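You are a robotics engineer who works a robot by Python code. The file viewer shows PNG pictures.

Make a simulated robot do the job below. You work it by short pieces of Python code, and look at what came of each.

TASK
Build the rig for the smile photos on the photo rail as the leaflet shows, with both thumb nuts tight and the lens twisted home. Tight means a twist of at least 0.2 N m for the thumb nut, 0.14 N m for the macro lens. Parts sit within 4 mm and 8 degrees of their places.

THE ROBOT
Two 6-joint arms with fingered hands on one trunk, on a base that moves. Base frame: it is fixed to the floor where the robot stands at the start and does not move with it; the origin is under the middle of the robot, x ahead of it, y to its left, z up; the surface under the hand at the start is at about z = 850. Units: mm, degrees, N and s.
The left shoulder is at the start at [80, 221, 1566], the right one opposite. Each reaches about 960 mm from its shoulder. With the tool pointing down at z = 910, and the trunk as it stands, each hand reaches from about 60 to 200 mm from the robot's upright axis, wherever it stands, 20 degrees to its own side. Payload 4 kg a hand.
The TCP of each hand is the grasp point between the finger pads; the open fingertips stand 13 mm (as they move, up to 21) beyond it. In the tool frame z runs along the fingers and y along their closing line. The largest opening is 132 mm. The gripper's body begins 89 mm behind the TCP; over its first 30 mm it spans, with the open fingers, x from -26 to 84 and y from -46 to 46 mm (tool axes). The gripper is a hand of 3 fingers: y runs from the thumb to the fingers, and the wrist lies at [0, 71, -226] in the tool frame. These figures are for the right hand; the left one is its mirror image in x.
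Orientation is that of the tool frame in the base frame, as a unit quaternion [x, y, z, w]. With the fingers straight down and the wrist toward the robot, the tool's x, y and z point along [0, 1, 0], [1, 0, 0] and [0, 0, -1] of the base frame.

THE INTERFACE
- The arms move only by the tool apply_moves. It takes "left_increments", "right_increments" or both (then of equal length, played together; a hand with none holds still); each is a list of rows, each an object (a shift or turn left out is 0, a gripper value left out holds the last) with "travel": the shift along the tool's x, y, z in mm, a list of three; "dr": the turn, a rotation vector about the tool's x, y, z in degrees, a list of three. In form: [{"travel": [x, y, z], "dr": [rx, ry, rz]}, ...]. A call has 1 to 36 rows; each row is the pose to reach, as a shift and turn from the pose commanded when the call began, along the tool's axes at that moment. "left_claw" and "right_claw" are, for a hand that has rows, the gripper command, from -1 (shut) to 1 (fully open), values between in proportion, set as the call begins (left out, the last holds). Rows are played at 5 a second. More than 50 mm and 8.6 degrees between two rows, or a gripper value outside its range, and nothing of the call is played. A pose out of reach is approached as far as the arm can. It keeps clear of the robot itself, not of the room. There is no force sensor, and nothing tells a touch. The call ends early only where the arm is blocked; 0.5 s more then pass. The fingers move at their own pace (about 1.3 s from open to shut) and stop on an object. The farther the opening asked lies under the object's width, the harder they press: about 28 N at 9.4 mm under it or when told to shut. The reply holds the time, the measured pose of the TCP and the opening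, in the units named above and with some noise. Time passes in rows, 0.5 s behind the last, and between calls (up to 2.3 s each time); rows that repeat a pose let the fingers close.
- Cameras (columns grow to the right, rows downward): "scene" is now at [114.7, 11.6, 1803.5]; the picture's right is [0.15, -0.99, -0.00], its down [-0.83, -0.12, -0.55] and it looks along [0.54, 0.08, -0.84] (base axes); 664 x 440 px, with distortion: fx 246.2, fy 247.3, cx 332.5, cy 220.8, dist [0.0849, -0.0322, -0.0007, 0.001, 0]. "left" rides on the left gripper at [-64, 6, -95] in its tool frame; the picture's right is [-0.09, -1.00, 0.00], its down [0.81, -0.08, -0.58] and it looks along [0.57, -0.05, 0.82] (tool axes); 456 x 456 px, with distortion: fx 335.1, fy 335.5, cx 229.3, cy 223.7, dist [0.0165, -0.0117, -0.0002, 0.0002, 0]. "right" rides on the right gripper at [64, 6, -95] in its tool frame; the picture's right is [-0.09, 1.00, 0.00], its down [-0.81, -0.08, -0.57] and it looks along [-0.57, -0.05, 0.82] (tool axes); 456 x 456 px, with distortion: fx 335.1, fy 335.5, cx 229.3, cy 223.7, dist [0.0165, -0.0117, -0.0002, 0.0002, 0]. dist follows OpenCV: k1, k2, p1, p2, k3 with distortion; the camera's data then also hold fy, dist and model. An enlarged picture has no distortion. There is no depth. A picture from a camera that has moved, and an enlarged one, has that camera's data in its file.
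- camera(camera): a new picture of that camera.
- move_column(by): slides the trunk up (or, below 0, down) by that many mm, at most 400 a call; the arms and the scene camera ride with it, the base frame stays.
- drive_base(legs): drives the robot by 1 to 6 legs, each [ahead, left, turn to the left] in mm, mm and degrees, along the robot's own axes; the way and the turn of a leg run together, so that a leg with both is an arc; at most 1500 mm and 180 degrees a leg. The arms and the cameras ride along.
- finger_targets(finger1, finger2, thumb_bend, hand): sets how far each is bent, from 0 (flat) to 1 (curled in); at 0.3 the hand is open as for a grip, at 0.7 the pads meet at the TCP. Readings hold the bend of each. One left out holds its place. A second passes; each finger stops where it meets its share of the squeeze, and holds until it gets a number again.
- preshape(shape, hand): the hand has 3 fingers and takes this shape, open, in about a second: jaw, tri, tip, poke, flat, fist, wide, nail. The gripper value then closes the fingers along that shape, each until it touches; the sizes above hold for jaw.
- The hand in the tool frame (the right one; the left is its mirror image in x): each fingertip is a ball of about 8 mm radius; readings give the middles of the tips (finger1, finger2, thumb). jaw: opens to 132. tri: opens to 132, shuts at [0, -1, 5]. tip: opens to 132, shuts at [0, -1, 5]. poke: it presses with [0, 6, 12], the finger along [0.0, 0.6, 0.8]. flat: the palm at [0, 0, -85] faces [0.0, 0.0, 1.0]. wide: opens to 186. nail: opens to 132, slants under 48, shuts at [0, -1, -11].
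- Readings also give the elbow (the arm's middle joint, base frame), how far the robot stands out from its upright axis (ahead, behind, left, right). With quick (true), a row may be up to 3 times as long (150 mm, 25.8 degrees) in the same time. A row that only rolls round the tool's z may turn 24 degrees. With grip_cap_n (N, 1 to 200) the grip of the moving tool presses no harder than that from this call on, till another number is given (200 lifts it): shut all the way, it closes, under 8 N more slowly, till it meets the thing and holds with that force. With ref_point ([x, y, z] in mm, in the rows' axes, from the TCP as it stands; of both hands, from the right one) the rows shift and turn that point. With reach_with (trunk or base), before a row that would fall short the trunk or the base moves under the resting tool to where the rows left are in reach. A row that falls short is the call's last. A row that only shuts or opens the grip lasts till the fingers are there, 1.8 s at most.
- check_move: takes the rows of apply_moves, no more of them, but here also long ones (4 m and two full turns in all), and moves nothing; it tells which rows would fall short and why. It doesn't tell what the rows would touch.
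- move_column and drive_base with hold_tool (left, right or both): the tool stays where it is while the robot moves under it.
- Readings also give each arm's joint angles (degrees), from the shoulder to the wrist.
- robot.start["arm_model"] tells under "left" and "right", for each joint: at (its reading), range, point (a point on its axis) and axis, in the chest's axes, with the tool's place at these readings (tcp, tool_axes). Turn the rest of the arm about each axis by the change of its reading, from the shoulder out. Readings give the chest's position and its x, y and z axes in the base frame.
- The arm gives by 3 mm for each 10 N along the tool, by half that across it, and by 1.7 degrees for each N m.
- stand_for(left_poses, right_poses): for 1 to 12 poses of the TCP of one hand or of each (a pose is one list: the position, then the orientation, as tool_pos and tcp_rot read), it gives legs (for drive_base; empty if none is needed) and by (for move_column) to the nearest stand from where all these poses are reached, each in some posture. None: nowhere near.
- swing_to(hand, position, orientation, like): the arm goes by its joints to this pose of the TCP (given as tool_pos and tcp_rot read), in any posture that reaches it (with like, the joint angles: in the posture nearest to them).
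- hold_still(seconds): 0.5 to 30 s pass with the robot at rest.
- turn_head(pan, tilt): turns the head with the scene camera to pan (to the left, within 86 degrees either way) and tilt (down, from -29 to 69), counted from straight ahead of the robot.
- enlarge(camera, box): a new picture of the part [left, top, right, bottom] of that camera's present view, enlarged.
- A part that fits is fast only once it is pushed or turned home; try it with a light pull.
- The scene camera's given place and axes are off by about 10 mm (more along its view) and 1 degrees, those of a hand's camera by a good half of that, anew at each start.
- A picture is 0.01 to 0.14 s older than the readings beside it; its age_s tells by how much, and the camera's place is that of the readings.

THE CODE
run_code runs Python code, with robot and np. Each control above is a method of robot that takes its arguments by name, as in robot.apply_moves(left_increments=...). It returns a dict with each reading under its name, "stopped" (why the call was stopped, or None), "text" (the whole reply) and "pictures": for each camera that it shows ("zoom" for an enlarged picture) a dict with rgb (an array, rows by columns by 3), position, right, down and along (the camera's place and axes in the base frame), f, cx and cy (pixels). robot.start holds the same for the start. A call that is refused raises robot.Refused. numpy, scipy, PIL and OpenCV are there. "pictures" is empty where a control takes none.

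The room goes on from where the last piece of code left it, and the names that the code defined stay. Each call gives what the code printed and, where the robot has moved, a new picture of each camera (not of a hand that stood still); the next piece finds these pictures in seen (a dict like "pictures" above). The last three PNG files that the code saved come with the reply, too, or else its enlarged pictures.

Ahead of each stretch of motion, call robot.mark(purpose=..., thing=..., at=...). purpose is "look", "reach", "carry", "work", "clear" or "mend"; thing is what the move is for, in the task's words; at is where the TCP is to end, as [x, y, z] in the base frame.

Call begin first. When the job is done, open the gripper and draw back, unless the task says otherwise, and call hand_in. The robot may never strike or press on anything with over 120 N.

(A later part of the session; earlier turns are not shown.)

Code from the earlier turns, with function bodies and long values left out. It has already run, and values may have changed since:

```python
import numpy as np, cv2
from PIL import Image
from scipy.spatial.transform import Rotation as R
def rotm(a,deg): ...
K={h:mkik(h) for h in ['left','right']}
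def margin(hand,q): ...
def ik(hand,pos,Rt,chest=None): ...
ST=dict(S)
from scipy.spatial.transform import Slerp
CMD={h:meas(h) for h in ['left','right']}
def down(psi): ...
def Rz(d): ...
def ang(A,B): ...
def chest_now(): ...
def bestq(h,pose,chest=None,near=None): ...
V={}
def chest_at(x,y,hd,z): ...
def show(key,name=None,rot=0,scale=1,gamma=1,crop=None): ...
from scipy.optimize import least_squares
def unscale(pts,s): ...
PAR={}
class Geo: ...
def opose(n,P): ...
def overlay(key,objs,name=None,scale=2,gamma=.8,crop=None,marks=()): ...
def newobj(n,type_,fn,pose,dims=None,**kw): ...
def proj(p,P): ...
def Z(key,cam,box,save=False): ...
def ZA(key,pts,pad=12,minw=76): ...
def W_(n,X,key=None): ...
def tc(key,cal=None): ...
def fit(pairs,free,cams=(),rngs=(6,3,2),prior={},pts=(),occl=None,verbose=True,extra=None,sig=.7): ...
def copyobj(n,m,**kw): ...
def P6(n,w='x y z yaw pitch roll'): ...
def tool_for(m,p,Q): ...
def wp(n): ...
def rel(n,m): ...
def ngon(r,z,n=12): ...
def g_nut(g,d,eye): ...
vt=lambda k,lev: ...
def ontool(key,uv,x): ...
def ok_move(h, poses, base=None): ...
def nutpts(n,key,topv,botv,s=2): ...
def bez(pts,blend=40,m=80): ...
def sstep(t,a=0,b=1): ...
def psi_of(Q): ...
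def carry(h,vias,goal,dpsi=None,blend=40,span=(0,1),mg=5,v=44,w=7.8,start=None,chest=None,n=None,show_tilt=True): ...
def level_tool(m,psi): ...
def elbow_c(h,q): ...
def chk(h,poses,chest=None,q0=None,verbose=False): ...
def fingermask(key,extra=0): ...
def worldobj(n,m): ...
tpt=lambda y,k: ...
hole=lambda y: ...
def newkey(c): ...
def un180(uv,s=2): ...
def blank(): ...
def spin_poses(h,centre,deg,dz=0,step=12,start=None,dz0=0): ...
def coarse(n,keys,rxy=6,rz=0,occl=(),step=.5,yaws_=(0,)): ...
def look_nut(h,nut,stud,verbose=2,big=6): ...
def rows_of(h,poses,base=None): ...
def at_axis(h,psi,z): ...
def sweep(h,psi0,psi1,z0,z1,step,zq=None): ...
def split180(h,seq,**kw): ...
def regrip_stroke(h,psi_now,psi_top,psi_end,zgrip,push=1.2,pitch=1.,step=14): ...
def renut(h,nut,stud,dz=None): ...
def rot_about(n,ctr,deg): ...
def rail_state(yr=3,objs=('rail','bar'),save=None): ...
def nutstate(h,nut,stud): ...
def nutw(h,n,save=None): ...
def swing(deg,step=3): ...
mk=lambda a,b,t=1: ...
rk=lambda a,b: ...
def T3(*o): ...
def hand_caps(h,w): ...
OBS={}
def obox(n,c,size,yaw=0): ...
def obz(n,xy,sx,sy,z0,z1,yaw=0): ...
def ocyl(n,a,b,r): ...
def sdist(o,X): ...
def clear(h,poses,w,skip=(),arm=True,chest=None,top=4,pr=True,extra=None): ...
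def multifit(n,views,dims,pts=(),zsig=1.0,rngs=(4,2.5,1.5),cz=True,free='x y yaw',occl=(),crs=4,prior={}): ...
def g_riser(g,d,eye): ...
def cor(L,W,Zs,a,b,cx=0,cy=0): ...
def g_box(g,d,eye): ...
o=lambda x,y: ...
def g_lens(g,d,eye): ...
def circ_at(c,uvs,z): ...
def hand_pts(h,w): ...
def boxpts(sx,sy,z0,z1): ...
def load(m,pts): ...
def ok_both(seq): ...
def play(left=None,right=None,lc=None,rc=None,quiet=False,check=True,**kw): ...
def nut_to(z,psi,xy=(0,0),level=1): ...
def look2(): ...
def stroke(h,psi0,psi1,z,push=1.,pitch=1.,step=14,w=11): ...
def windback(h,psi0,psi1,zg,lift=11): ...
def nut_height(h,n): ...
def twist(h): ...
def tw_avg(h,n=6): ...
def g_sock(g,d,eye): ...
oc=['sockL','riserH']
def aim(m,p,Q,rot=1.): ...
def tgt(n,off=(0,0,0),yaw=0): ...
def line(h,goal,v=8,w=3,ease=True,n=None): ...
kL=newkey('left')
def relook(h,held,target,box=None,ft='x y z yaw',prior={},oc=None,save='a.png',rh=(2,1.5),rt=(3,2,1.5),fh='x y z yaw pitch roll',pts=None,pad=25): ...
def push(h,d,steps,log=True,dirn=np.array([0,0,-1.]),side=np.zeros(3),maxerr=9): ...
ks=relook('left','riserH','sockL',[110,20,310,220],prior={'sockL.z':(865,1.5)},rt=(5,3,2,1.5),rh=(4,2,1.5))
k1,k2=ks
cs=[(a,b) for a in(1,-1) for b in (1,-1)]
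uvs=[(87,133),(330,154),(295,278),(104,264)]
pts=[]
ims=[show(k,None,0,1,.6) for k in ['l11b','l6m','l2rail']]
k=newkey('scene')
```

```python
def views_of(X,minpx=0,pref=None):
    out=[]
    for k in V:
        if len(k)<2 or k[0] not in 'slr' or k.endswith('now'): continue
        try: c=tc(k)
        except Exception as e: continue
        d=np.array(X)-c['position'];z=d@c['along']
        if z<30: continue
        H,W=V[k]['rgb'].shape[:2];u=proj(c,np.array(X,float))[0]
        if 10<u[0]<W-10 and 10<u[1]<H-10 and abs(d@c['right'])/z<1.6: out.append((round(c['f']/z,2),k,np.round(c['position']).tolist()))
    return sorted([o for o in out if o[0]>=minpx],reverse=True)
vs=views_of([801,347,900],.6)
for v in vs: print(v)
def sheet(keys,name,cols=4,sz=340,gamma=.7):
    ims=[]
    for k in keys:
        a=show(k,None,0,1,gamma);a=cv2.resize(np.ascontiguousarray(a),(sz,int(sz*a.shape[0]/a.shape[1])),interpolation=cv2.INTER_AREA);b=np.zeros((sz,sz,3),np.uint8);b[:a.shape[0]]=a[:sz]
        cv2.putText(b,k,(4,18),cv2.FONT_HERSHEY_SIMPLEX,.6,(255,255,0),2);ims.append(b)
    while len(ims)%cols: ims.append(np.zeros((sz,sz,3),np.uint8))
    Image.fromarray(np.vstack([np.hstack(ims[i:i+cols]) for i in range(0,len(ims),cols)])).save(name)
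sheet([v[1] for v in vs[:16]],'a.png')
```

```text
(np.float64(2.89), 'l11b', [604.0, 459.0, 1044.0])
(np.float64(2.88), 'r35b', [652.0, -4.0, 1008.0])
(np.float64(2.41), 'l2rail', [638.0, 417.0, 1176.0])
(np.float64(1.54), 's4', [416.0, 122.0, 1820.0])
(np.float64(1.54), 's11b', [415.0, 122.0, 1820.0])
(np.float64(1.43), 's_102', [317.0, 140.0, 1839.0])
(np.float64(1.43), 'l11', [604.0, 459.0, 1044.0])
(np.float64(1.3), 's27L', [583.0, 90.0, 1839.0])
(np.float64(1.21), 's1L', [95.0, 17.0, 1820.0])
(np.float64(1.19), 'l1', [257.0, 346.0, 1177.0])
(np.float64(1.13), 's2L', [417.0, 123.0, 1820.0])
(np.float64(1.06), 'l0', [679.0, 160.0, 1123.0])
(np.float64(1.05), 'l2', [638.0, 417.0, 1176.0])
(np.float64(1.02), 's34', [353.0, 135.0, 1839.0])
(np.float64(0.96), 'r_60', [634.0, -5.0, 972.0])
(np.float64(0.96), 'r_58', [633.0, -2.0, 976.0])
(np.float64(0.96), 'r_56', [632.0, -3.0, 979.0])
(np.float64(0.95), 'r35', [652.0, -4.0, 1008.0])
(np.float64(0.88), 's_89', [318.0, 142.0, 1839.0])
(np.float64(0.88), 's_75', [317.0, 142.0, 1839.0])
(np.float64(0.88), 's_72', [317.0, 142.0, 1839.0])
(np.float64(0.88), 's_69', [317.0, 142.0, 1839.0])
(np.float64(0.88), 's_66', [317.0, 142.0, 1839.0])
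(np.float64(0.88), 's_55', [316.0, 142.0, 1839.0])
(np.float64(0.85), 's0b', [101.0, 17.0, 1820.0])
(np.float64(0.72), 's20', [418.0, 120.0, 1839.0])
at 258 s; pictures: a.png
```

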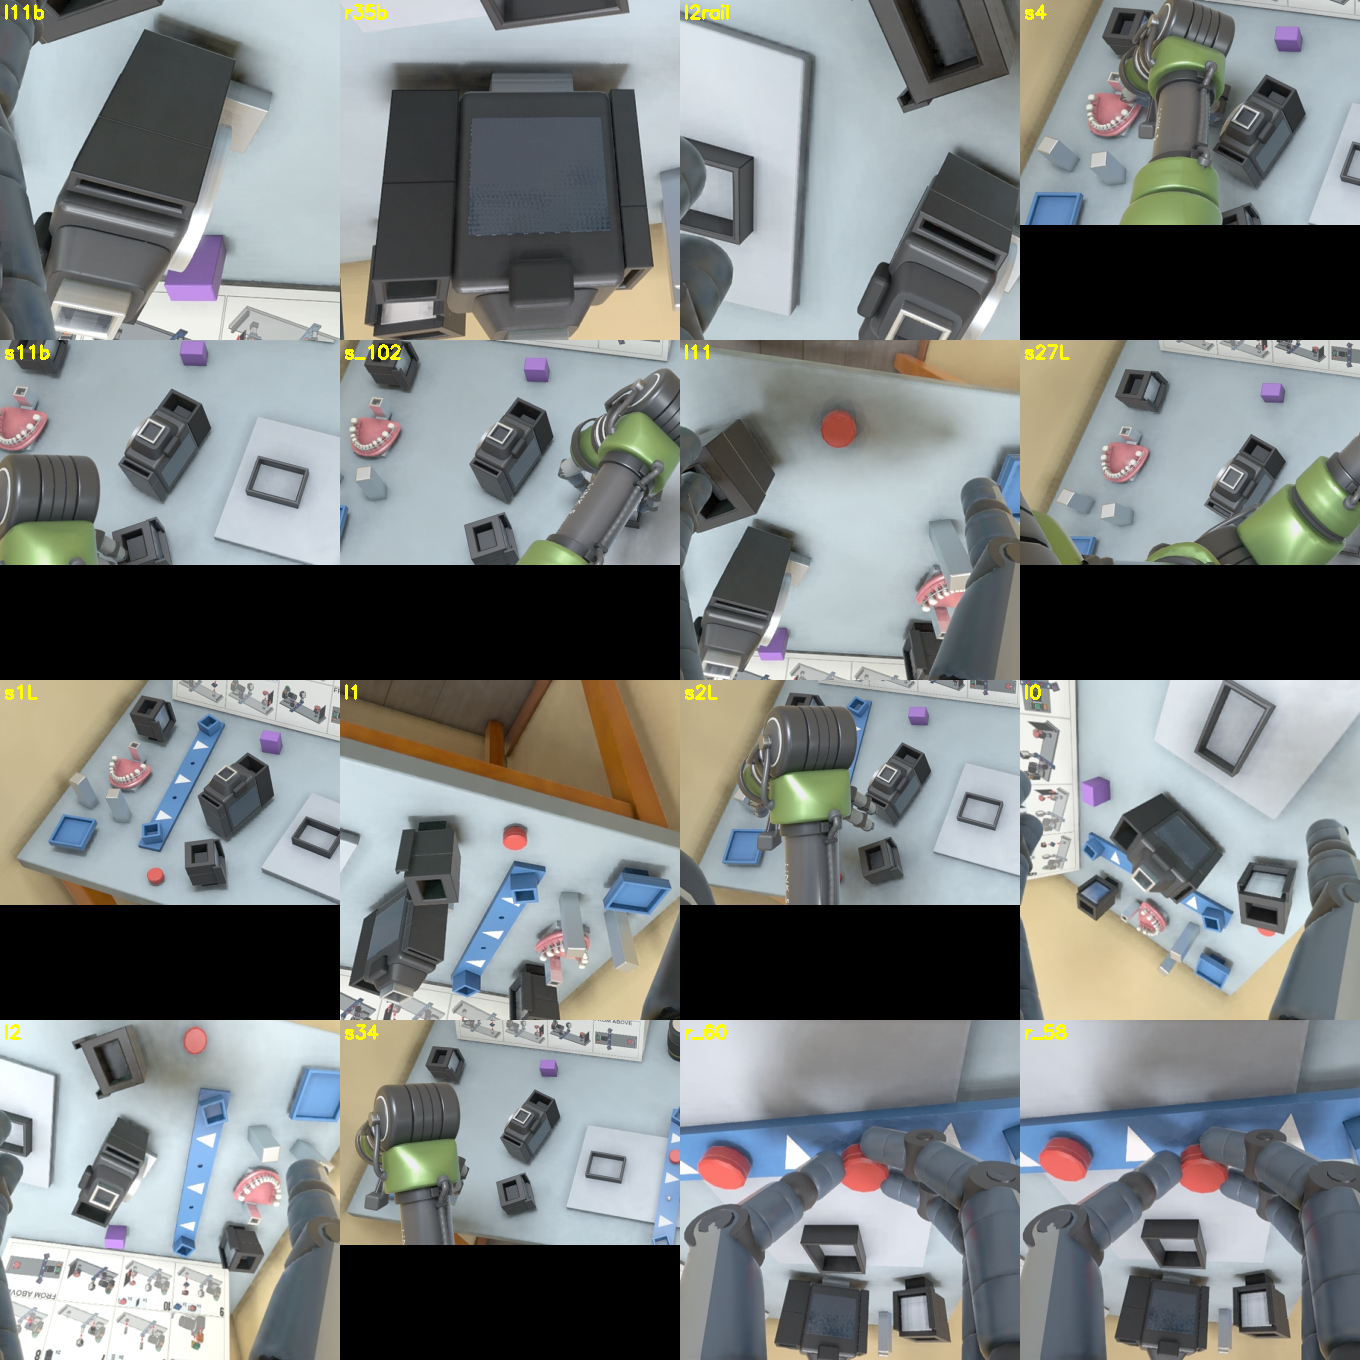

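```python
show('r35b','a.png',0,2,.55);show('l11b','b.png',0,2,.6);show('l2','c.png',0,5,.6,crop=[70,115,250,295])
print([a for a in dir(Geo) if not a.startswith('__')])
```

```text
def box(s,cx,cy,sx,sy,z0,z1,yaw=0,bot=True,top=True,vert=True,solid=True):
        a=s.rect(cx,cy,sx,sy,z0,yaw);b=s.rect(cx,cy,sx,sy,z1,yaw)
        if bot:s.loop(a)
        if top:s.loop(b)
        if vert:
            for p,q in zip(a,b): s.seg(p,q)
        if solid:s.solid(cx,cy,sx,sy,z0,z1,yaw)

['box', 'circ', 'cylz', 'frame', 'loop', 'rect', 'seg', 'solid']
at 258 s; pictures: a.png, b.png, c.png
```

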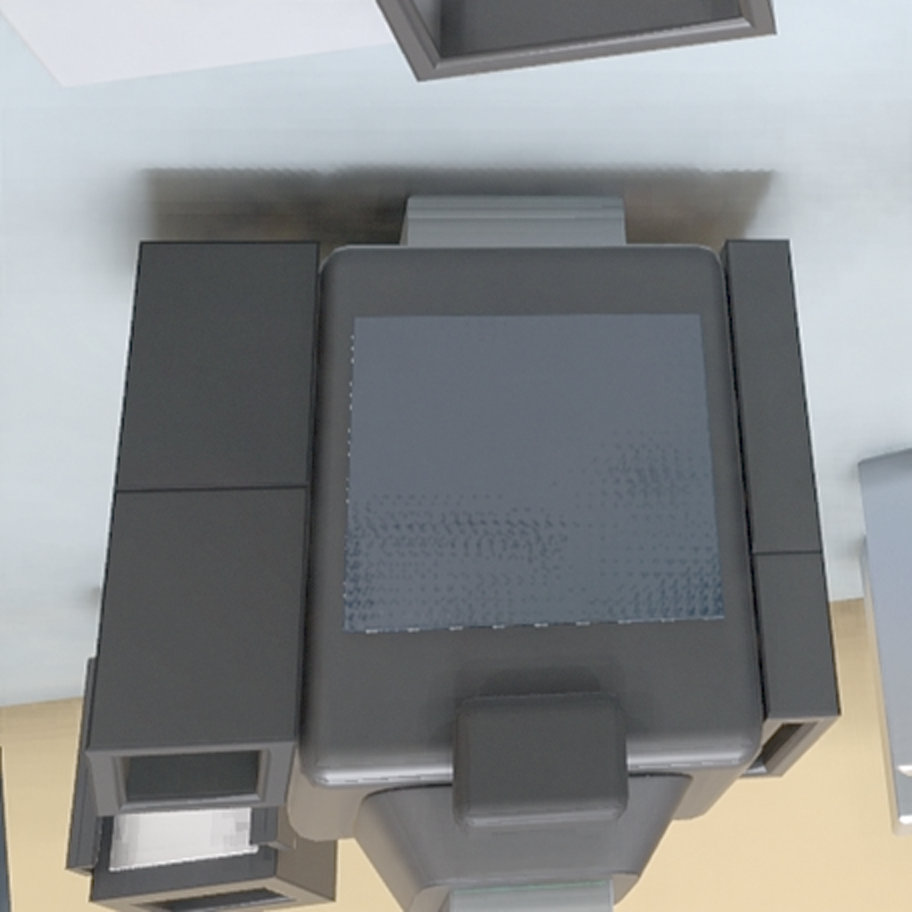

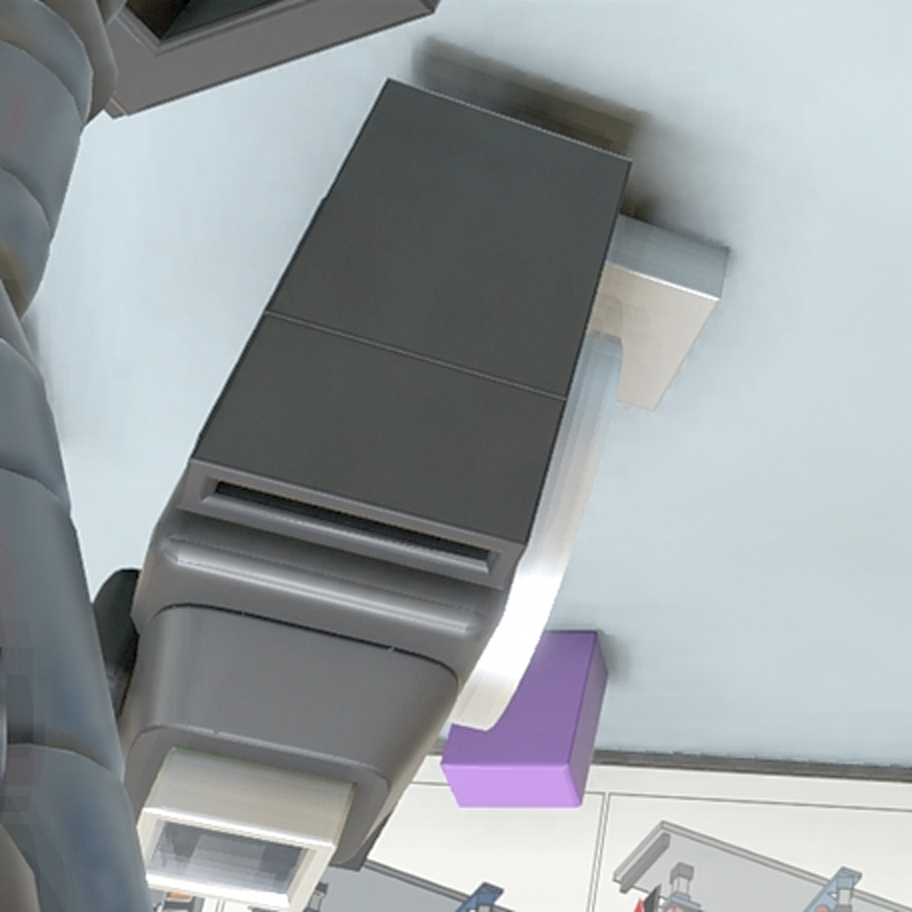

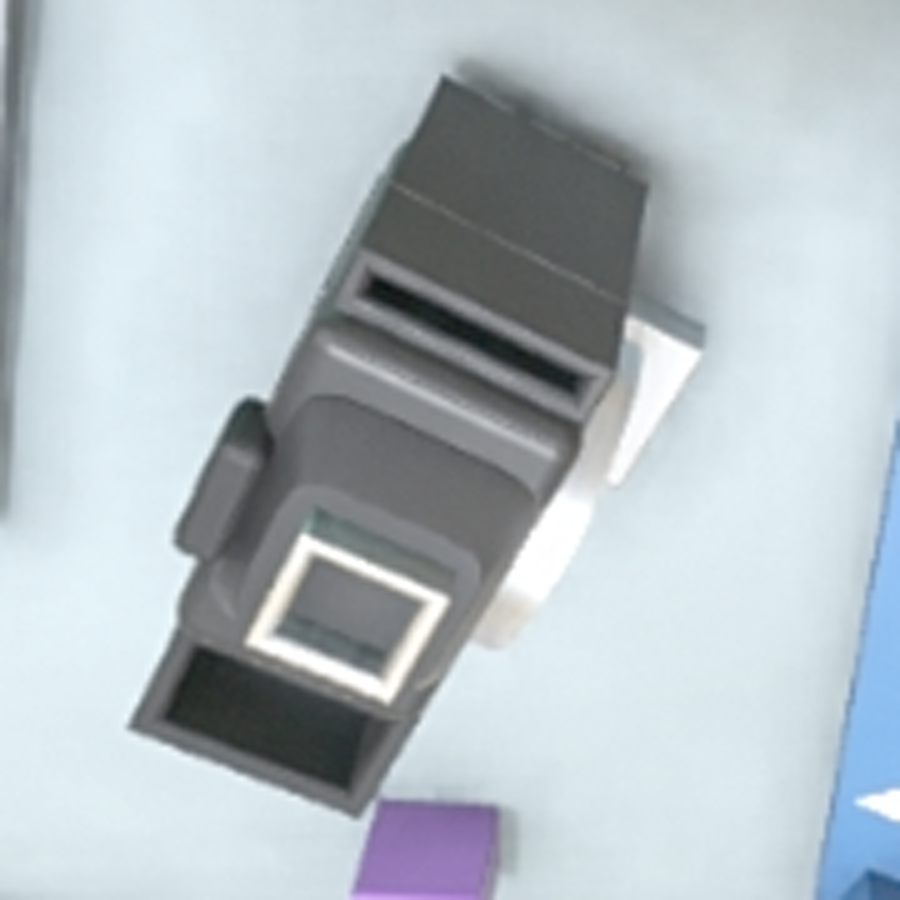

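```python
def bx2(g,x0,x1,y0,y1,z0,z1,**kw): g.box((x0+x1)/2,(y0+y1)/2,x1-x0,y1-y0,z0,z1,**kw)
def g_body(g,d,eye):
    g.box(0,0,d('FL'),d('FW'),0,d('FH'))
    x0,x1=d('x0'),d('x1')
    bx2(g,x0,x1,d('sy0'),d('sy1'),d('z0'),d('sz'));bx2(g,x0,x1,d('wy0'),d('wy1'),d('z0'),d('wz'))
    g.loop(g.rect((x0+x1)/2,(d('sy0')+d('sy1'))/2,x1-x0,d('sy1')-d('sy0'),d('sf'),0));g.loop(g.rect((x0+x1)/2,(d('wy0')+d('wy1'))/2,x1-x0,d('wy1')-d('wy0'),d('wf'),0))
    g.solid((x0+x1)/2,(d('wy1')+d('sy0'))/2,x1-x0+1,d('sy0')-d('wy1'),d('z0'),d('bz'))
    g.solid(d('hx'),0,38,44,d('bz'),d('hz0')-1)
    g.box(d('hx'),0,d('hL'),d('hW'),d('hz0'),d('hz'),bot=False)
    g.circ(0,d('mz'),d('mr'),d('mx'),32,'x');g.circ(0,d('mz'),d('mi'),d('mx'),32,'x')
    g.solid((x1+d('mx'))/2,0,d('mx')-x1,d('mr')*1.3,d('mz')-d('mr')*.7,d('mz')+d('mr')*.7)
newobj('body','body',g_body,[805,352,850.3,50],dict(FL=60,FW=40,FH=10,x0=-30,x1=14,sy0=36,sy1=48,z0=10,sz=80,sf=58,wy0=-66,wy1=-36,wz=85,wf=48,bz=88,hx=-8,hL=25,hW=26,hz0=106,hz=115,mz=50,mr=31,mi=24.5,mx=22))
def PX(x,y,z):
    def f(d):
        o=[]
        for v in (x,y,z):
            if callable(v): o.append(v(d))
            elif isinstance(v,str): o.append(eval(v,{},type('D',(dict,),{'__missing__':lambda s,k:d(k)})()))
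            else: o.append(v)
        return np.array(o,float)
    return f
sh=lambda a,b,z='hz':PX('hx+%d*hL/2'%a,'%d*hW/2'%b,z)
ft=lambda a,b,z:PX('%d*FL/2'%a,'%d*FW/2'%b,z)
raw={'r35b':(2,(0,0),[(PX('x0','wy0','z0'),139,242),(PX('x0','wy1','z0'),318,243),(PX('x0','wy0','wz'),87,752),(PX('x0','wy1','wz'),297,742),(PX('x0','wy0','wf'),116,490),(PX('x0','sy0','z0'),723,240),(PX('x0','sy1','z0'),789,240),(PX('x0','sy1','sz'),839,715),(PX('x0','sy0','sz'),765,719),(PX('x0','sy1','sf'),822,552),(PX('x1','sy1','sz'),780,773),(ft(-1,-1,0),408,197),(ft(-1,1,0),624,197)]),
'l11b':(2,(0,0),[(PX('x0','sy1','z0'),389,79),(PX('x1','sy1','z0'),631,160),(PX('x0','sy1','sz'),191,461),(PX('x1','sy1','sz'),524,545),(PX('x0','sy1','sf'),265,313),(PX('x1','sy1','sf'),565,399),(ft(1,1,0),730,249),(ft(1,1,'FH'),718,298),(ft(1,-1,'FH'),654,409),(sh(-1,1),145,808),(sh(1,1),336,846),(sh(-1,1,'hz0'),173,749),(sh(1,1,'hz0'),356,784)]),
'l2':(5,(70,115),[(PX('x0','sy1','z0'),445,77),(PX('x1','sy1','z0'),648,184),(PX('x0','sy1','sz'),361,251),(PX('x1','sy1','sz'),610,367),(sh(-1,1),305,532),(sh(1,1),450,598),(sh(1,-1),391,704),(sh(-1,-1),246,640),(PX('x0','wy0','wz'),129,724),(PX('x1','wy0','wz'),360,819),(ft(1,1,0),706,328),(ft(1,1,'FH'),701,348),(ft(1,-1,'FH'),617,488)]),
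's11b':(1.5,(0,0),[(PX('x1','wy0','wz'),504,144),(PX('x0','wy0','wz'),592,188),(PX('x0','wy1','wz'),552,243),(PX('x1','wy1','wz'),462,199),(PX('x0','wy0','z0'),619,259),(PX('x1','sy1','sz'),347,365),(PX('x0','sy1','sz'),437,409),(PX('x0','sy1','z0'),475,477),(sh(1,-1),437,230),(sh(-1,-1),486,253),(sh(-1,1),451,305),(sh(1,1),401,280)]),
's_102':(1.5,(0,0),[(PX('x1','wy0','wz'),521,169),(PX('x0','wy0','wz'),603,207),(PX('x0','wy0','z0'),625,285),(PX('x1','sy1','sz'),380,366),(PX('x0','sy1','sz'),461,405),(PX('x0','sy1','z0'),494,480),(sh(1,-1),462,240),(sh(-1,-1),507,262),(sh(-1,1),474,305),(sh(1,1),430,284)])}
def mkpts(n,raw): return [(n,k,X,unscale((u,v),s)+np.array(o)) for k,(s,o,L) in raw.items() for X,u,v in L]
bp=mkpts('body',raw)
dn=['body:'+q for q in 'FL FW FH x0 x1 sy0 sy1 z0 sz sf wy0 wy1 wz wf hx hL hW hz0 hz'.split()]
fit([],P6('body','x y yaw')+dn,pts=bp)
for n,k,X,uv in bp[::3]:
    e=proj(tc(k),W_('body',X(lambda q:PAR['body:'+q])))[0]-uv;print(k,e.round(1),end=' ')
overlay('r35b',['body'],'a.png',2,.6);overlay('l11b',['body'],'b.png',2,.6);overlay('l6m',['body'],'c.png',2,.6)
```

```text
body.x=810.40(0.31)  body.y=363.27(0.45)  body.yaw=60.05(0.17)  body:FL=61.82(0.98)  body:FW=39.98(0.61)  body:FH=12.14(0.57)  body:x0=-40.46(0.53)  body:x1=3.54(0.54)  body:sy0=36.17(0.45)  body:sy1=47.90(0.31)  body:z0=12.31(0.25)  body:sz=88.43(0.19)  body:sf=64.53(0.29)  body:wy0=-66.40(0.34)  body:wy1=-36.17(0.40)  body:wz=88.23(0.27)  body:wf=51.71(0.46)  body:hx=-17.77(0.51)  body:hL=24.10(0.33)  body:hW=25.12(0.61)  body:hz0=106.46(0.30)  body:hz=114.09(0.27)

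r35b [-0.7  1.7] r35b [-0.3  0.2] r35b [-2.5 -1.1] r35b [-1.1 -1.8] r35b [-1.5 -0.8] l11b [-1.   1.2] l11b [0.5 0.8] l11b [-0.1  0.8] l11b [-0.1 -0.4] l2 [ 0.5 -0.5] l2 [0.3 0.1] l2 [0.9 0.8] l2 [ 0.3 -0.9] s11b [1.2 1.4] s11b [2.3 2.2] s11b [-1.8  4.1] s11b [-0.3  1.8] s_102 [1.3 1.2] s_102 [-0.9  0. ] s_102 [0.4 0.4] s_102 [-0.   0.5]
at 258 s; pictures: a.png, b.png, c.png
```

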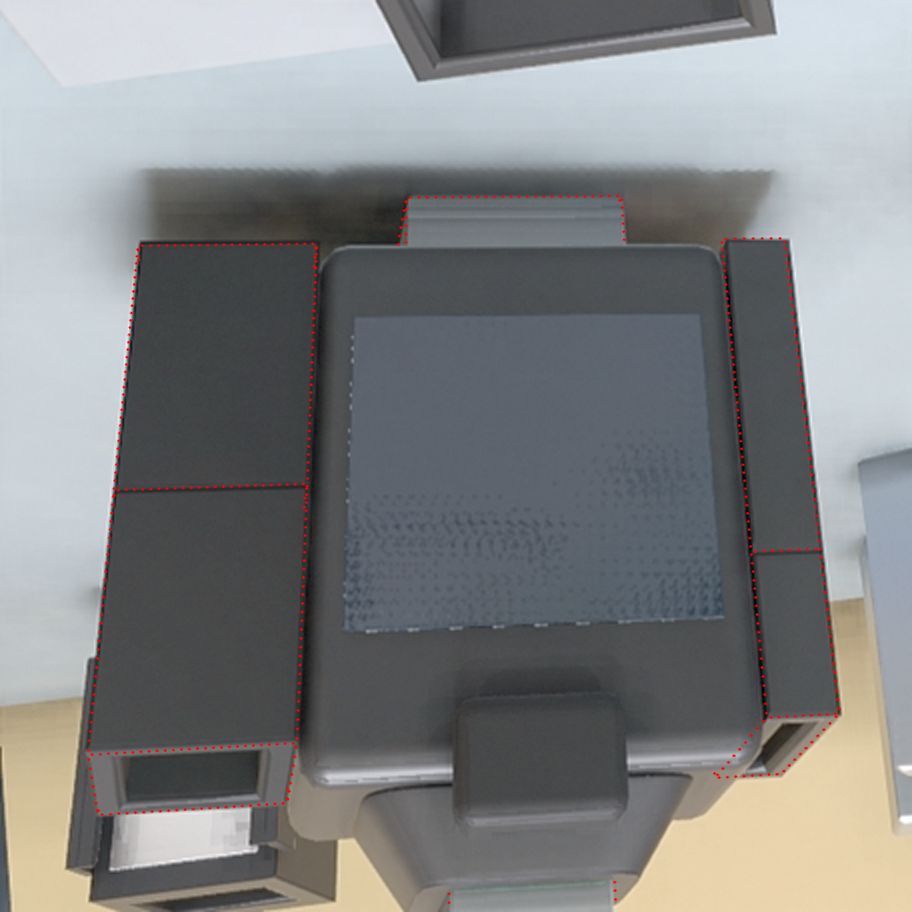

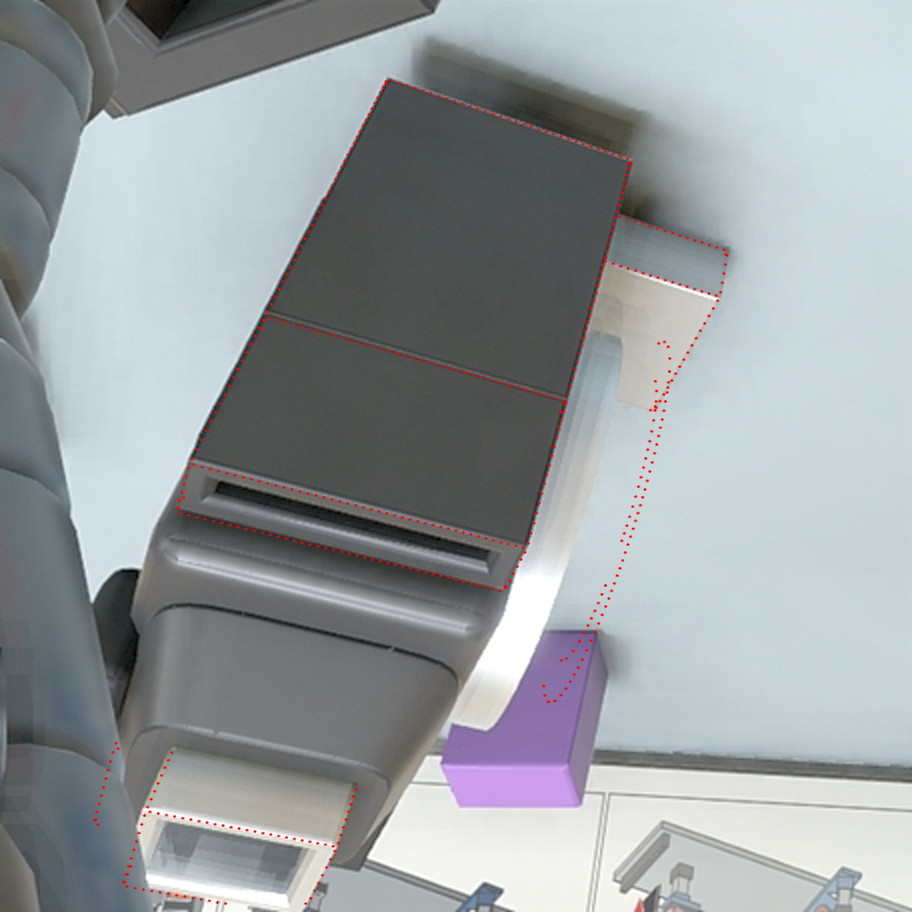

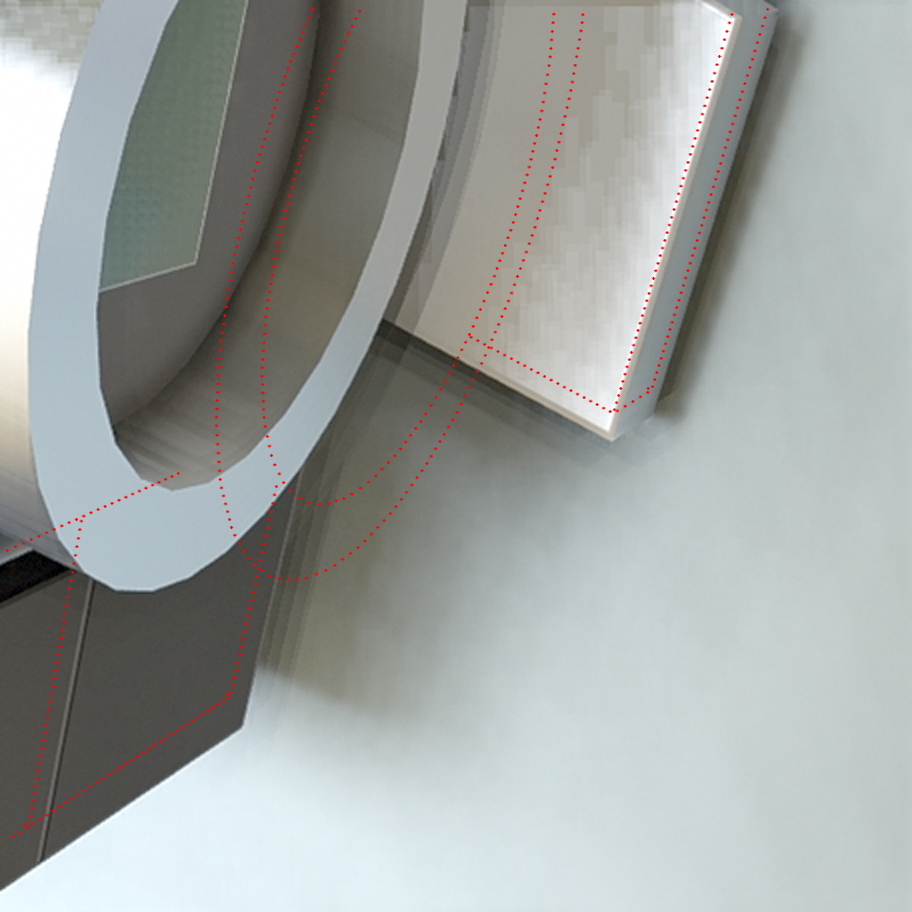

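```python
PAR['body:FL']=60.;PAR['body:FW']=40.;PAR['body:mx']=12.5;PAR['body:mz']=52;PAR['body:bz']=92
raw['l6m']=(2,(0,0),[(ft(1,-1,'FH'),612,440),(ft(1,-1,0),655,415),(ft(1,1,'FH'),740,16),(ft(1,1,0),778,7),(PX('x1','wy0','z0'),242,725)])
views=['r35b','l11b','l2','s11b','s_102','l6m']
pts=[];fr=[];pr={}
for k in views:
    m='body@'+k;copyobj('body',m);fr+=P6(m,'x y z yaw');pr[m+'.z']=(850.3,1.);pr[m+'.yaw']=(60,.5);pr[m+'.x']=2.;pr[m+'.y']=2.
    pts+=mkpts(m,{k:raw[k]})
dn2=[d for d in dn if d not in('body:FL','body:FW')]
fit([],fr+dn2,pts=pts,prior=pr,verbose=False)
# ring points in l6m and l11b
c=tc('l6m');p,Q=opose('body@l6m',PAR)
def ring_res(v):
    mx,mz,mr,mi=v;out=[]
    for key,uvs,r in [('l6m',[(28,350),(40,490),(70,560),(140,592),(230,548),(330,420),(420,210),(462,30),(55,120)],mr),('l6m',[(98,310),(114,435),(172,490),(240,452),(340,320),(400,160),(115,170),(180,0)],mi),('l11b',[(622,360),(608,450),(575,555),(530,668),(497,723)],mr)]:
        c=tc(key);p,Q=opose('body@'+key,PAR);t=np.linspace(0,2*np.pi,720);U_=proj(c,p+np.c_[np.full(720,mx),r*np.cos(t),mz+r*np.sin(t)]@Q.T)
        out+=[np.linalg.norm(U_-unscale(uv,2),axis=1).min() for uv in uvs]
    return np.array(out)
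s=least_squares(ring_res,[12.5,52,31,24.5],diff_step=1e-2);print(s.x,np.round(s.fun,1))
for q,v in zip(['mx','mz','mr','mi'],s.x): PAR['body:'+q]=v
fit([('body@'+k,k) for k in views],fr+dn2+['body:'+q for q in ['mx','mz','mr','mi']],prior=pr,rngs=(2,1.5),occl=[],pts=pts,verbose=False)
print({k[5:]:round(float(v),1) for k,v in PAR.items() if k.startswith('body:')})
for k in views: print(k,np.round([PAR[q] for q in P6('body@'+k,'x y z yaw')],1))
overlay('l6m',['body@l6m'],'a.png',1.5,.6);overlay('l11b',['body@l11b'],'b.png',1.5,.6)
```

```text
[11.9 55.6 33.1 24.2] [0.7 0.7 1.2 1.7 1.9 0.9 0.3 1.3 2.5 0.6 1.2 1.2 3.5 0.1 1.9 1.5 1.8 2.5 4.8 4.3 3.3 1. ]
{'FL': 60.0, 'FW': 40.0, 'FH': 13.4, 'x0': -40.6, 'x1': 3.9, 'sy0': 35.3, 'sy1': 47.3, 'z0': 12.6, 'sz': 88.4, 'sf': 64.7, 'wy0': -66.9, 'wy1': -36.4, 'wz': 88.0, 'wf': 52.0, 'bz': 92.0, 'hx': -18.0, 'hL': 24.4, 'hW': 25.0, 'hz0': 107.1, 'hz': 114.4, 'mz': 55.5, 'mr': 32.8, 'mi': 24.3, 'mx': 12.2}
r35b [809.2 361.8 850.8  59.7]
l11b [809.8 363.7 849.9  60.4]
l2 [810.  363.1 850.7  59.9]
s11b [811.4 363.9 850.2  59.7]
s_102 [811.  363.7 850.3  59.7]
l6m [812.8 364.5 851.9  59.7]
at 258 s; pictures: a.png, b.png
```

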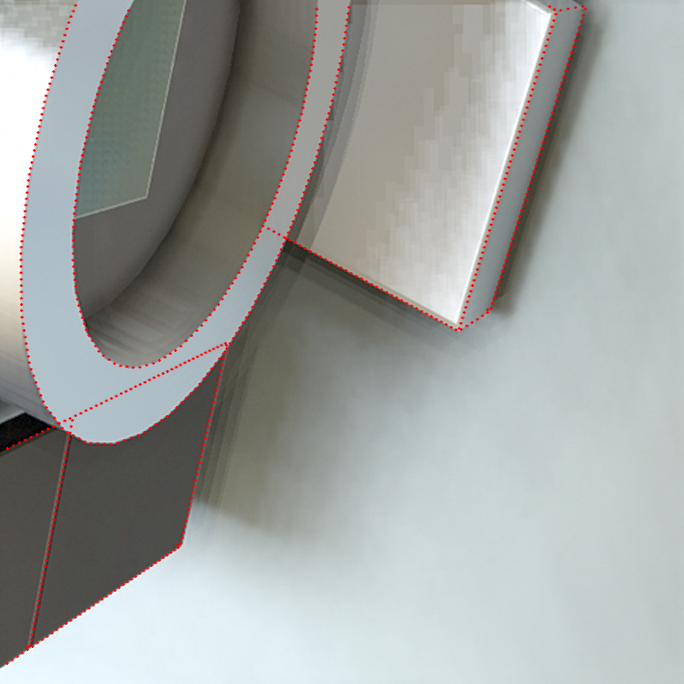

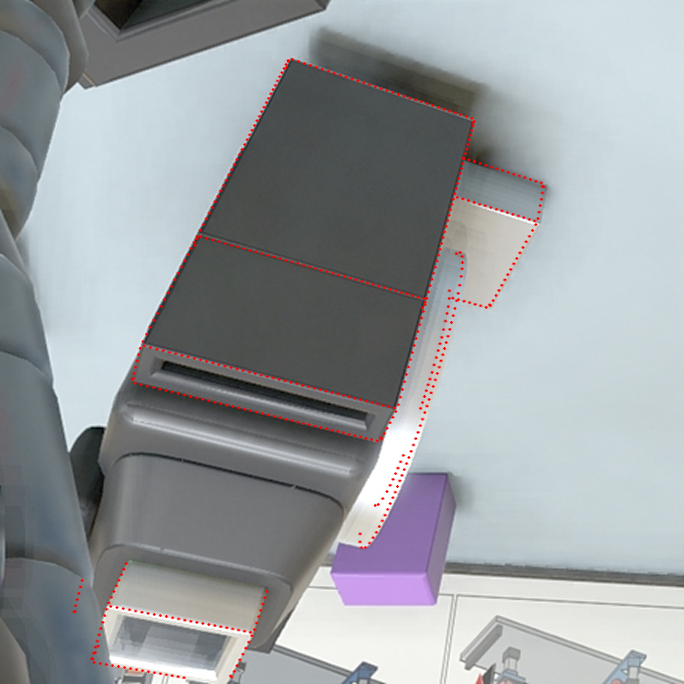

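```python
for q,v in zip('x y z yaw'.split(),[810.5,363.5,850.3,59.9]): PAR['body.'+q]=v
Gb=np.array([-18,-9.8,72.])
g0=W_('body',Gb);ry=PAR['rail.yaw'];S=np.array([733.,200.,913.]);g1=S+Rz(ry)@Gb
print(g0,g1)
for h in('left','right'):
  for nm,p,ps in(('pick',g0,(150,-30)),('place',g1,(-12.5,167.5)),('over',g1+[0,0,25],(-12.5,167.5))):
    for psi in ps:
        q=bestq(h,(p,down(psi)));print(h,nm,psi,None if q is None else (round(margin(h,q)),q.round()))
```

```text
[810.  343.  922.3] [727.3 219.7 985. ]
left pick 150 (37, array([ 15.,   6.,   0.,  79.,  27., -53., 135.]))
left pick -30 (5, array([   6.,   30.,    0.,   44.,  -17., -110.,  -26.]))
left place -12.5 (-17, array([  -7.,   16.,    0.,   76.,    4., -132.,    6.]))
left place 167.5 (0, array([  -9.,   -6.,    0.,  103.,   -5.,  -56., -172.]))
left over -12.5 (-21, array([  -7.,   16.,    0.,   81.,    4., -136.,    7.]))
left over 167.5 (-1, array([  -9.,   -6.,    0.,  107.,   -5.,  -61., -173.]))
right pick 150 None
right pick -30 None
right place -12.5 (15, array([-39.,  50.,   0.,  17.,  25., -99.,  38.]))
right place 167.5 (50, array([ -49.,   22.,    0.,   68.,  -33.,  -65., -121.]))
right over -12.5 (6, array([ -39.,   44.,    0.,   34.,   27., -109.,   42.]))
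right over 167.5 (46, array([ -49.,   21.,    0.,   72.,  -32.,  -69., -124.]))
at 258 s; pictures: none, as the robot has not moved
```

```python
def body_grip(lam,choice,c=(-25,-9.8,68)):
    l=np.radians(lam);z=np.array([np.sin(l),0,-np.cos(l)]);y=np.array([0,1.,0])*(1 if choice==1 else -1);Q=np.c_[np.cross(y,z),y,z]
    return np.array(c,float)-4.7*z,Q
def comp(a,b): return a[0]+a[1]@b[0],a[1]@b[1]
B0=wp('body');B1=(np.array([733.,200.,914.]),Rz(ry))
def qinfo(h,pose,ch=None):
    q=bestq(h,pose,ch)
    if q is None: return 'None'
    E=elbow_c(h,q);return 'm%3.0f e%3.0f %s'%(margin(h,q),np.hypot(max(E[0]+40,0),E[1]),q.round().astype(int).tolist())
c0=chest_now()
for dz in (0,-120):
  ch=(c0[0]+[0,0,dz],c0[1])
  for choice in(1,2):
    for lam in(20,35,50,65):
        G=body_grip(lam,choice)
        print(dz,choice,lam,'| pick',qinfo('left',comp(B0,G),ch),'| place',qinfo('left',comp(B1,G),ch),'| over',qinfo('left',comp((B1[0]+[0,0,25],B1[1]),G),ch)[:9])
print(OBS['wallL'],{k:v for k,v in ST.items() if 'stand' in k or 'out' in k})
print([j['range'] for j in robot.start['arm_model']['left']['joints']] if 'joints' in robot.start['arm_model']['left'] else robot.start['arm_model']['left'].keys())
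```

```text
0 1 20 | pick m 24 e270 [4, 0, 0, 84, 2, -39, 148] | place m-17 e344 [3, 16, 0, 74, 15, -132, -7] | over m-21 e342
0 1 35 | pick m  3 e261 [-4, -2, 0, 81, -28, -32, 169] | place m-16 e364 [10, 18, 0, 66, 23, -131, -17] | over m-20 e360
0 1 50 | pick m 48 e260 [-11, -1, 0, 72, 116, 32, 17] | place m-14 e395 [15, 23, 0, 52, 29, -129, -29] | over m-19 e386
0 1 65 | pick m 56 e268 [-16, 3, 0, 58, 86, 41, 40] | place m -4 e473 [18, 38, 0, 15, 29, -119, -49] | over m-15 e429
0 2 20 | pick m  5 e367 [-3, 23, 0, 52, -28, -110, -11] | place m -1 e248 [6, -6, 0, 101, 25, -57, 173] | over m -3 e249
0 2 35 | pick m  7 e354 [-8, 23, 0, 47, -36, -108, 3] | place m 28 e257 [14, -4, 0, 94, -136, 60, -16] | over m 26 e256
0 2 50 | pick m 11 e363 [-14, 28, 0, 31, -42, -104, 20] | place m 45 e276 [21, -1, 0, 83, -119, 65, -23] | over m 43 e272
0 2 65 | pick None | place m 45 e305 [25, 4, 0, 69, -104, 70, -29] | over m 43 e296
-120 1 20 | pick m 23 e267 [4, -1, 0, 105, 1, -59, 149] | place m-35 e349 [3, 17, 0, 92, 23, -150, 3] | over m-39 e354
-120 1 35 | pick m 16 e254 [-4, -4, 0, 103, -19, -51, 156] | place m-34 e361 [10, 18, 0, 87, 35, -149, -2] | over m-37 e364
-120 1 50 | pick m 27 e250 [-11, -6, 0, 98, 137, 45, -10] | place m-32 e374 [15, 19, 0, 78, 44, -147, -9] | over m-35 e375
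-120 1 65 | pick m 53 e250 [-16, -5, 0, 89, 111, 44, 6] | place m-31 e391 [18, 21, 0, 66, 50, -146, -19] | over m-34 e388
-120 2 20 | pick m-14 e350 [-3, 20, 0, 78, -35, -129, -24] | place m -6 e259 [6, -3, 0, 118, 21, -76, -178] | over m -5 e264
-120 2 35 | pick m-11 e329 [-8, 17, 0, 77, -43, -126, -14] | place m 23 e263 [14, -3, 0, 113, -141, 75, -1] | over m 22 e268
-120 2 50 | pick m -9 e317 [-14, 17, 0, 71, -52, -124, -2] | place m 39 e270 [21, -2, 0, 105, -125, 76, -4] | over m 37 e273
-120 2 65 | pick m -7 e317 [-17, 19, 0, 59, -58, -122, 12] | place m 38 e281 [25, 0, 0, 94, -111, 77, -8] | over m 37 e281
('b', array([ 900.,  690., 1250.]), array([1500.,   20., 1250.]), array([[ 1. ,  0.2,  0. ],
       [-0.2,  1. ,  0. ],
       [ 0. ,  0. ,  1. ]])) {'stands out': [620.0, 290.0, 311.0, 370.0], "left joints allow a turn about the tool's z of": [90.0, -50.0], "right joints allow a turn about the tool's z of": [80.0, 0.0], 'left hand out of reach, approached as far as the arm can': "row 5 (row 5: the arm would meet the robot's body; short by 5.0 mm and 3.0 degrees)"}
dict_keys(['at', 'range', 'point', 'axis', 'slides', 'tcp', 'tool_axes'])
at 258 s; pictures: none, as the robot has not moved
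```

```python
am=robot.start['arm_model']['left'];print(am['range'])
def lens_pick(al,p=4,h=46):
    z=np.array([np.cos(np.radians(al))*np.cos(np.radians(p)),np.sin(np.radians(al))*np.cos(np.radians(p)),-np.sin(np.radians(p))]);y=np.array([np.sin(np.radians(al)),-np.cos(np.radians(al)),0]);Q=np.c_[np.cross(y,z),y,z]
    return np.array([1009.4,35.7,850.3+h])-4.7*z,Q
L0=(np.array([1009.4,35.7,850.3]),np.eye(3))
def inv(a): return -a[1].T@a[0],a[1].T
def lens_mount(e,gap=0,p=4,h=46,B=None):
    G=comp(inv(L0),lens_pick(0,p,h))   # tool in lens frame (z up to mount, x = approach)
    ex=np.array([0,np.cos(np.radians(e)),-np.sin(np.radians(e))]);ez=np.array([-1.,0,0]);Ql=np.c_[ex,np.cross(ez,ex),ez]
    return comp(comp(B or B1,(np.array([12.2+94+gap,0,55.5]),Ql)),G)
def mneg(h,pose,ch,j7=None):
    s=[q for q in ik(h,pose[0],pose[1],ch) if q[5]<0]
    return s[0] if s else None
for bx,by in[(223,145),(223,250),(250,300),(300,250),(300,320),(223,340)]:
    ch=chest_at(bx,by,-10.5,1584);print(bx,by)
    for lam in(15,30):
        G=body_grip(lam,2);print('  lam',lam,'pick',qinfo('left',comp(B0,G),ch),'place',qinfo('left',comp(B1,G),ch))
    for e in(0,30,60): print('  mount',e,qinfo('right',lens_mount(e),ch))
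    for dz in(200,280): print('  lens',dz,qinfo('right',lens_pick(10),chest_at(bx,by,-10.5,1584-dz)))
```

```text
[[-107.0, 107.0], [-66.0, 124.0], [0.0, 0.0], [2.0, 147.0], [-164.0, 164.0], [-115.0, 115.0], [-172.0, 172.0]]
223 145
  lam 15 pick m  4 e373 [-1, 24, 0, 52, -25, -111, -15] place m -5 e247 [2, -7, 0, 102, 17, -56, 177]
  lam 30 pick m  6 e354 [-7, 22, 0, 51, -33, -109, -2] place m  5 e252 [11, -5, 0, 97, 38, -59, 167]
  mount 0 m 46 e215 [-61, 7, 0, 58, -57, -57, 96]
  mount 30 m 39 e228 [-53, 6, 0, 78, -18, -76, 61]
  mount 60 m 15 e255 [-42, 17, 0, 74, 5, -100, 47]
  lens 200 m 22 e403 [-12, 37, 0, 24, 110, -53, -32]
  lens 280 m 55 e362 [-12, 27, 0, 57, 92, -49, -3]
223 250
  lam 15 pick m  5 e381 [-12, 31, 0, 40, -18, -110, -3] place m  8 e256 [-14, -2, 0, 98, 4, -53, -164]
  lam 30 pick m  8 e375 [-18, 34, 0, 31, -25, -107, 11] place m -3 e257 [-5, -3, 0, 95, 27, -50, -175]
  mount 0 m 59 e247 [-48, -5, 0, 72, -56, -48, 86]
  mount 30 m 42 e247 [-40, -4, 0, 89, -16, -73, 48]
  mount 60 m 11 e263 [-30, 9, 0, 84, 3, -104, 35]
  lens 200 None
  lens 280 m 52 e393 [-1, 28, 0, 54, 91, -60, -4]
250 300
  lam 15 pick m  3 e362 [-18, 30, 0, 42, -14, -112, 3] place m 19 e253 [-23, -2, 0, 97, -3, -53, -153]
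  lam 30 pick m  7 e362 [-24, 35, 0, 29, -21, -108, 17] place m  8 e252 [-14, -4, 0, 96, 19, -46, -164]
  mount 0 m 53 e264 [-43, -13, 0, 79, -56, -44, 83]
  mount 30 m 43 e255 [-34, -11, 0, 96, -15, -72, 42]
  mount 60 m 10 e258 [-25, 3, 0, 92, 2, -105, 30]
  lens 200 m 29 e428 [5, 34, 0, 31, 98, -67, -24]
  lens 280 m 49 e390 [5, 25, 0, 59, 89, -66, -2]
300 250
  lam 15 pick m -5 e310 [-15, 16, 0, 65, -16, -120, -2] place m 16 e247 [-20, -12, 0, 108, -1, -53, -156]
  lam 30 pick m -4 e301 [-22, 17, 0, 59, -24, -119, 10] place m  2 e238 [-10, -14, 0, 105, 24, -47, -170]
  mount 0 m 48 e278 [-59, -13, 0, 80, -56, -56, 94]
  mount 30 m 40 e270 [-47, -14, 0, 99, -17, -75, 56]
  mount 60 m 10 e247 [-34, -2, 0, 97, 4, -105, 39]
  lens 200 m 53 e347 [1, 18, 0, 57, 95, -62, -13]
  lens 280 m 53 e330 [1, 14, 0, 76, 87, -62, 4]
300 320
  lam 15 pick m -3 e320 [-22, 23, 0, 55, -11, -118, 7] place m 28 e249 [-30, -6, 0, 102, -9, -54, -144]
  lam 30 pick m -1 e316 [-29, 26, 0, 45, -18, -116, 19] place m 18 e248 [-21, -9, 0, 101, 12, -44, -154]
  mount 0 m 46 e291 [-46, -20, 0, 85, -57, -45, 87]
  mount 30 m 44 e273 [-35, -19, 0, 103, -15, -70, 43]
  mount 60 m  9 e249 [-24, -5, 0, 101, 2, -106, 28]
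  lens 200 m 45 e380 [9, 22, 0, 51, 93, -70, -15]
  lens 280 m 45 e358 [9, 17, 0, 71, 87, -70, 2]
223 340
  lam 15 pick None place m 23 e262 [-25, 5, 0, 90, -5, -52, -149]
  lam 30 pick None place m 13 e263 [-18, 2, 0, 89, 16, -45, -159]
  mount 0 m 54 e255 [-32, -12, 0, 78, -53, -36, 74]
  mount 30 m 45 e249 [-26, -9, 0, 95, -12, -70, 33]
  mount 60 m 10 e271 [-19, 6, 0, 89, 1, -105, 23]
  lens 200 None
  lens 280 m 43 e436 [8, 34, 0, 45, 91, -69, -8]
at 258 s; pictures: none, as the robot has not moved
```

```python
p,Q=CMD['left'];top_=np.array([735,200,1050.])
seq=[(p+[0,0,3],Q),(p+[0,0,5],Q)]+carry('left',[np.r_[p[:2],1000.]],(top_,down(-85)),start=(p+[0,0,5],Q),span=(.35,1),v=36)
chk('left',seq)
robot.mark(purpose='clear',thing='riser',at=top_.tolist())
play(left=seq,lc=1)
kL=newkey('left');Z(kL,'left',[0,0,456,456])
ks_=newkey('scene');ZA(ks_,[[733,200,900]],pad=22);overlay(ks_,['riser','sockL'],'a.png',1.5)
```

```text
max lean 18
left rows 11 min margin -7 at 10 max step 7 elbow 263 minJ4 71 end q [ -17.7   12.6    0.    91.5  -39.5 -121.8  -73. ]
['left hand would fall short: row 10, 11 (row 10: joint 5 at its end (1 is at the shoulder); short by 5.0 mm and 7.0 degrees; no clear posture reaches the last pose from here; it does with the base -100.0 mm ahead and 0.0 to the left; it does with the tool turned by [1.0, -15.0, 0.0] degrees about the base axes; with reach_with the robot looks for a place from which the rows are in reach)']
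Traceback (most recent call last):
  File "code149", line 5, in <module>
    play(left=seq,lc=1)
    ~~~~^^^^^^^^^^^^^^^
  File "code103", line 10, in play
    if check and not ok_both(seq): raise RuntimeError('not in reach')
                                   ^^^^^^^^^^^^^^^^^^^^^^^^^^^^^^^^^^
RuntimeError: not in reach
at 258 s; pictures: scene
```

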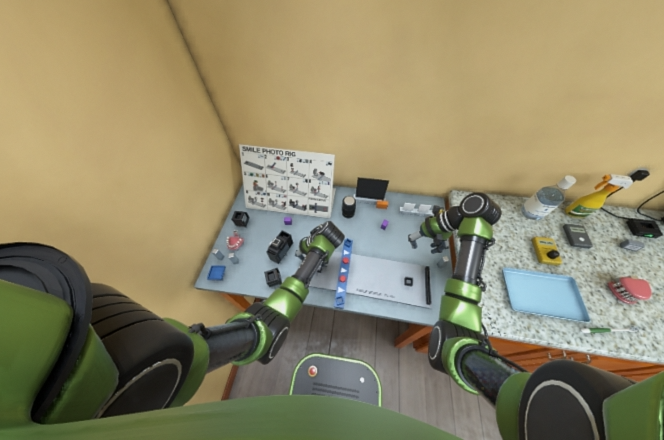

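```python
def leanfix(h,pose,ch=None,mg=6):
    ch=ch or chest_now();sh=ch[0]+ch[1]@K[h]['pts'][1];r_=pose[0]-sh;ax=np.array([r_[1],-r_[0],0])
    for t_ in range(0,70):
        q=bestq(h,(pose[0],rotm(ax,t_)@pose[1]),ch)
        if q is not None and abs(q[5])<115-mg: return pose[0],rotm(ax,t_)@pose[1]
    return None
def slerp(A,B,t): return Slerp([0,1],R.from_matrix([A,B]))(t).as_matrix()
LAM=25;Gbody=body_grip(LAM,2,(-21,-9.8,68));gp=comp(B0,Gbody)
shift=Rz(-10.5)@np.array([0,157.,0]);chN=(chest_now()[0]+shift,chest_now()[1])
pre=gp[0]-100*gp[1][:,2];Qm=slerp(CMD['left'][1],gp[1],.75)
preP=leanfix('left',(pre,Qm),chN);print(pre,ang(preP[1],Qm),ang(preP[1],gp[1]),qinfo('left',preP,chN),qinfo('left',gp,chN))
p,Q=CMD['left'];end=(preP[0]-shift,preP[1])
seq=[(p+[0,0,3],Q),(p+[0,0,5],Q)]+carry('left',[np.r_[p[:2],985.]],end,start=(p+[0,0,5],Q),span=(.3,1),v=30)
chk('left',seq)
obz('riser',(733,200),68,48,863,926,ry);obz('body',W_('body',[-18,-9.8,0])[:2],46,115,850,942,59.9);obz('bodyhump',W_('body',[-20,0,0])[:2],50,44,900,965,59.9)
clear('left',seq[3:],132)
clear('left',[(end[0]+shift*t,end[1]) for t in np.linspace(0,1,12)],132,arm=False)
clear('right',[(CMD['right'][0]+shift*t,CMD['right'][1]) for t in np.linspace(0,1,12)],44,arm=False)
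ap=carry('left',[gp[0]-45*gp[1][:,2]],gp,start=preP,chest=chN,span=(0,.6),v=20)
chk('left',ap,chN);clear('left',ap,132,chest=chN)
```

```text
[ 786.3  302.1 1013.2] 31.0 32.194142993309946 m  7 e257 [-29, 4, 0, 92, -29, -108, 0] m  5 e359 [-21, 32, 0, 36, -19, -110, 11]
left rows 14 min margin 7 at 13 max step 10 elbow 257 minJ4 71 end q [ -28.7    4.5    0.    92.1  -28.6 -108.4   -0.1]
clear left [('riser', (39.1, 't0', 0)), ('bodyhump', (50.3, 't0', 0)), ('body', (59.5, 't0', 0)), ('flashN', (74.4, 't0', 0))]
clear left [('bodyhump', (20.0, 't0', 10)), ('body', (27.5, 't0', 11)), ('riser', (43.3, 't0', 0)), ('flashN', (58.7, 't0', 10))]
clear right [('postC', (176.0, 'f0', 0)), ('counter', (215.8, 'f1', 0)), ('riser', (216.3, 't0', 11)), ('table', (216.5, 'f0', 0))]
max lean 20
left rows 9 min margin 4 at 7 max step 9 elbow 256 minJ4 36 end q [ -21.1   32.2    0.    35.8  -19.1 -110.2   11. ]
clear left [('body', (-1.2, 't0', 2)), ('bodyhump', (13.7, 't2', 8)), ('flashN', (18.8, 't1', 4)), ('riser', (47.6, 'cam0', 8))]
at 258 s; pictures: none, as the robot has not moved
```

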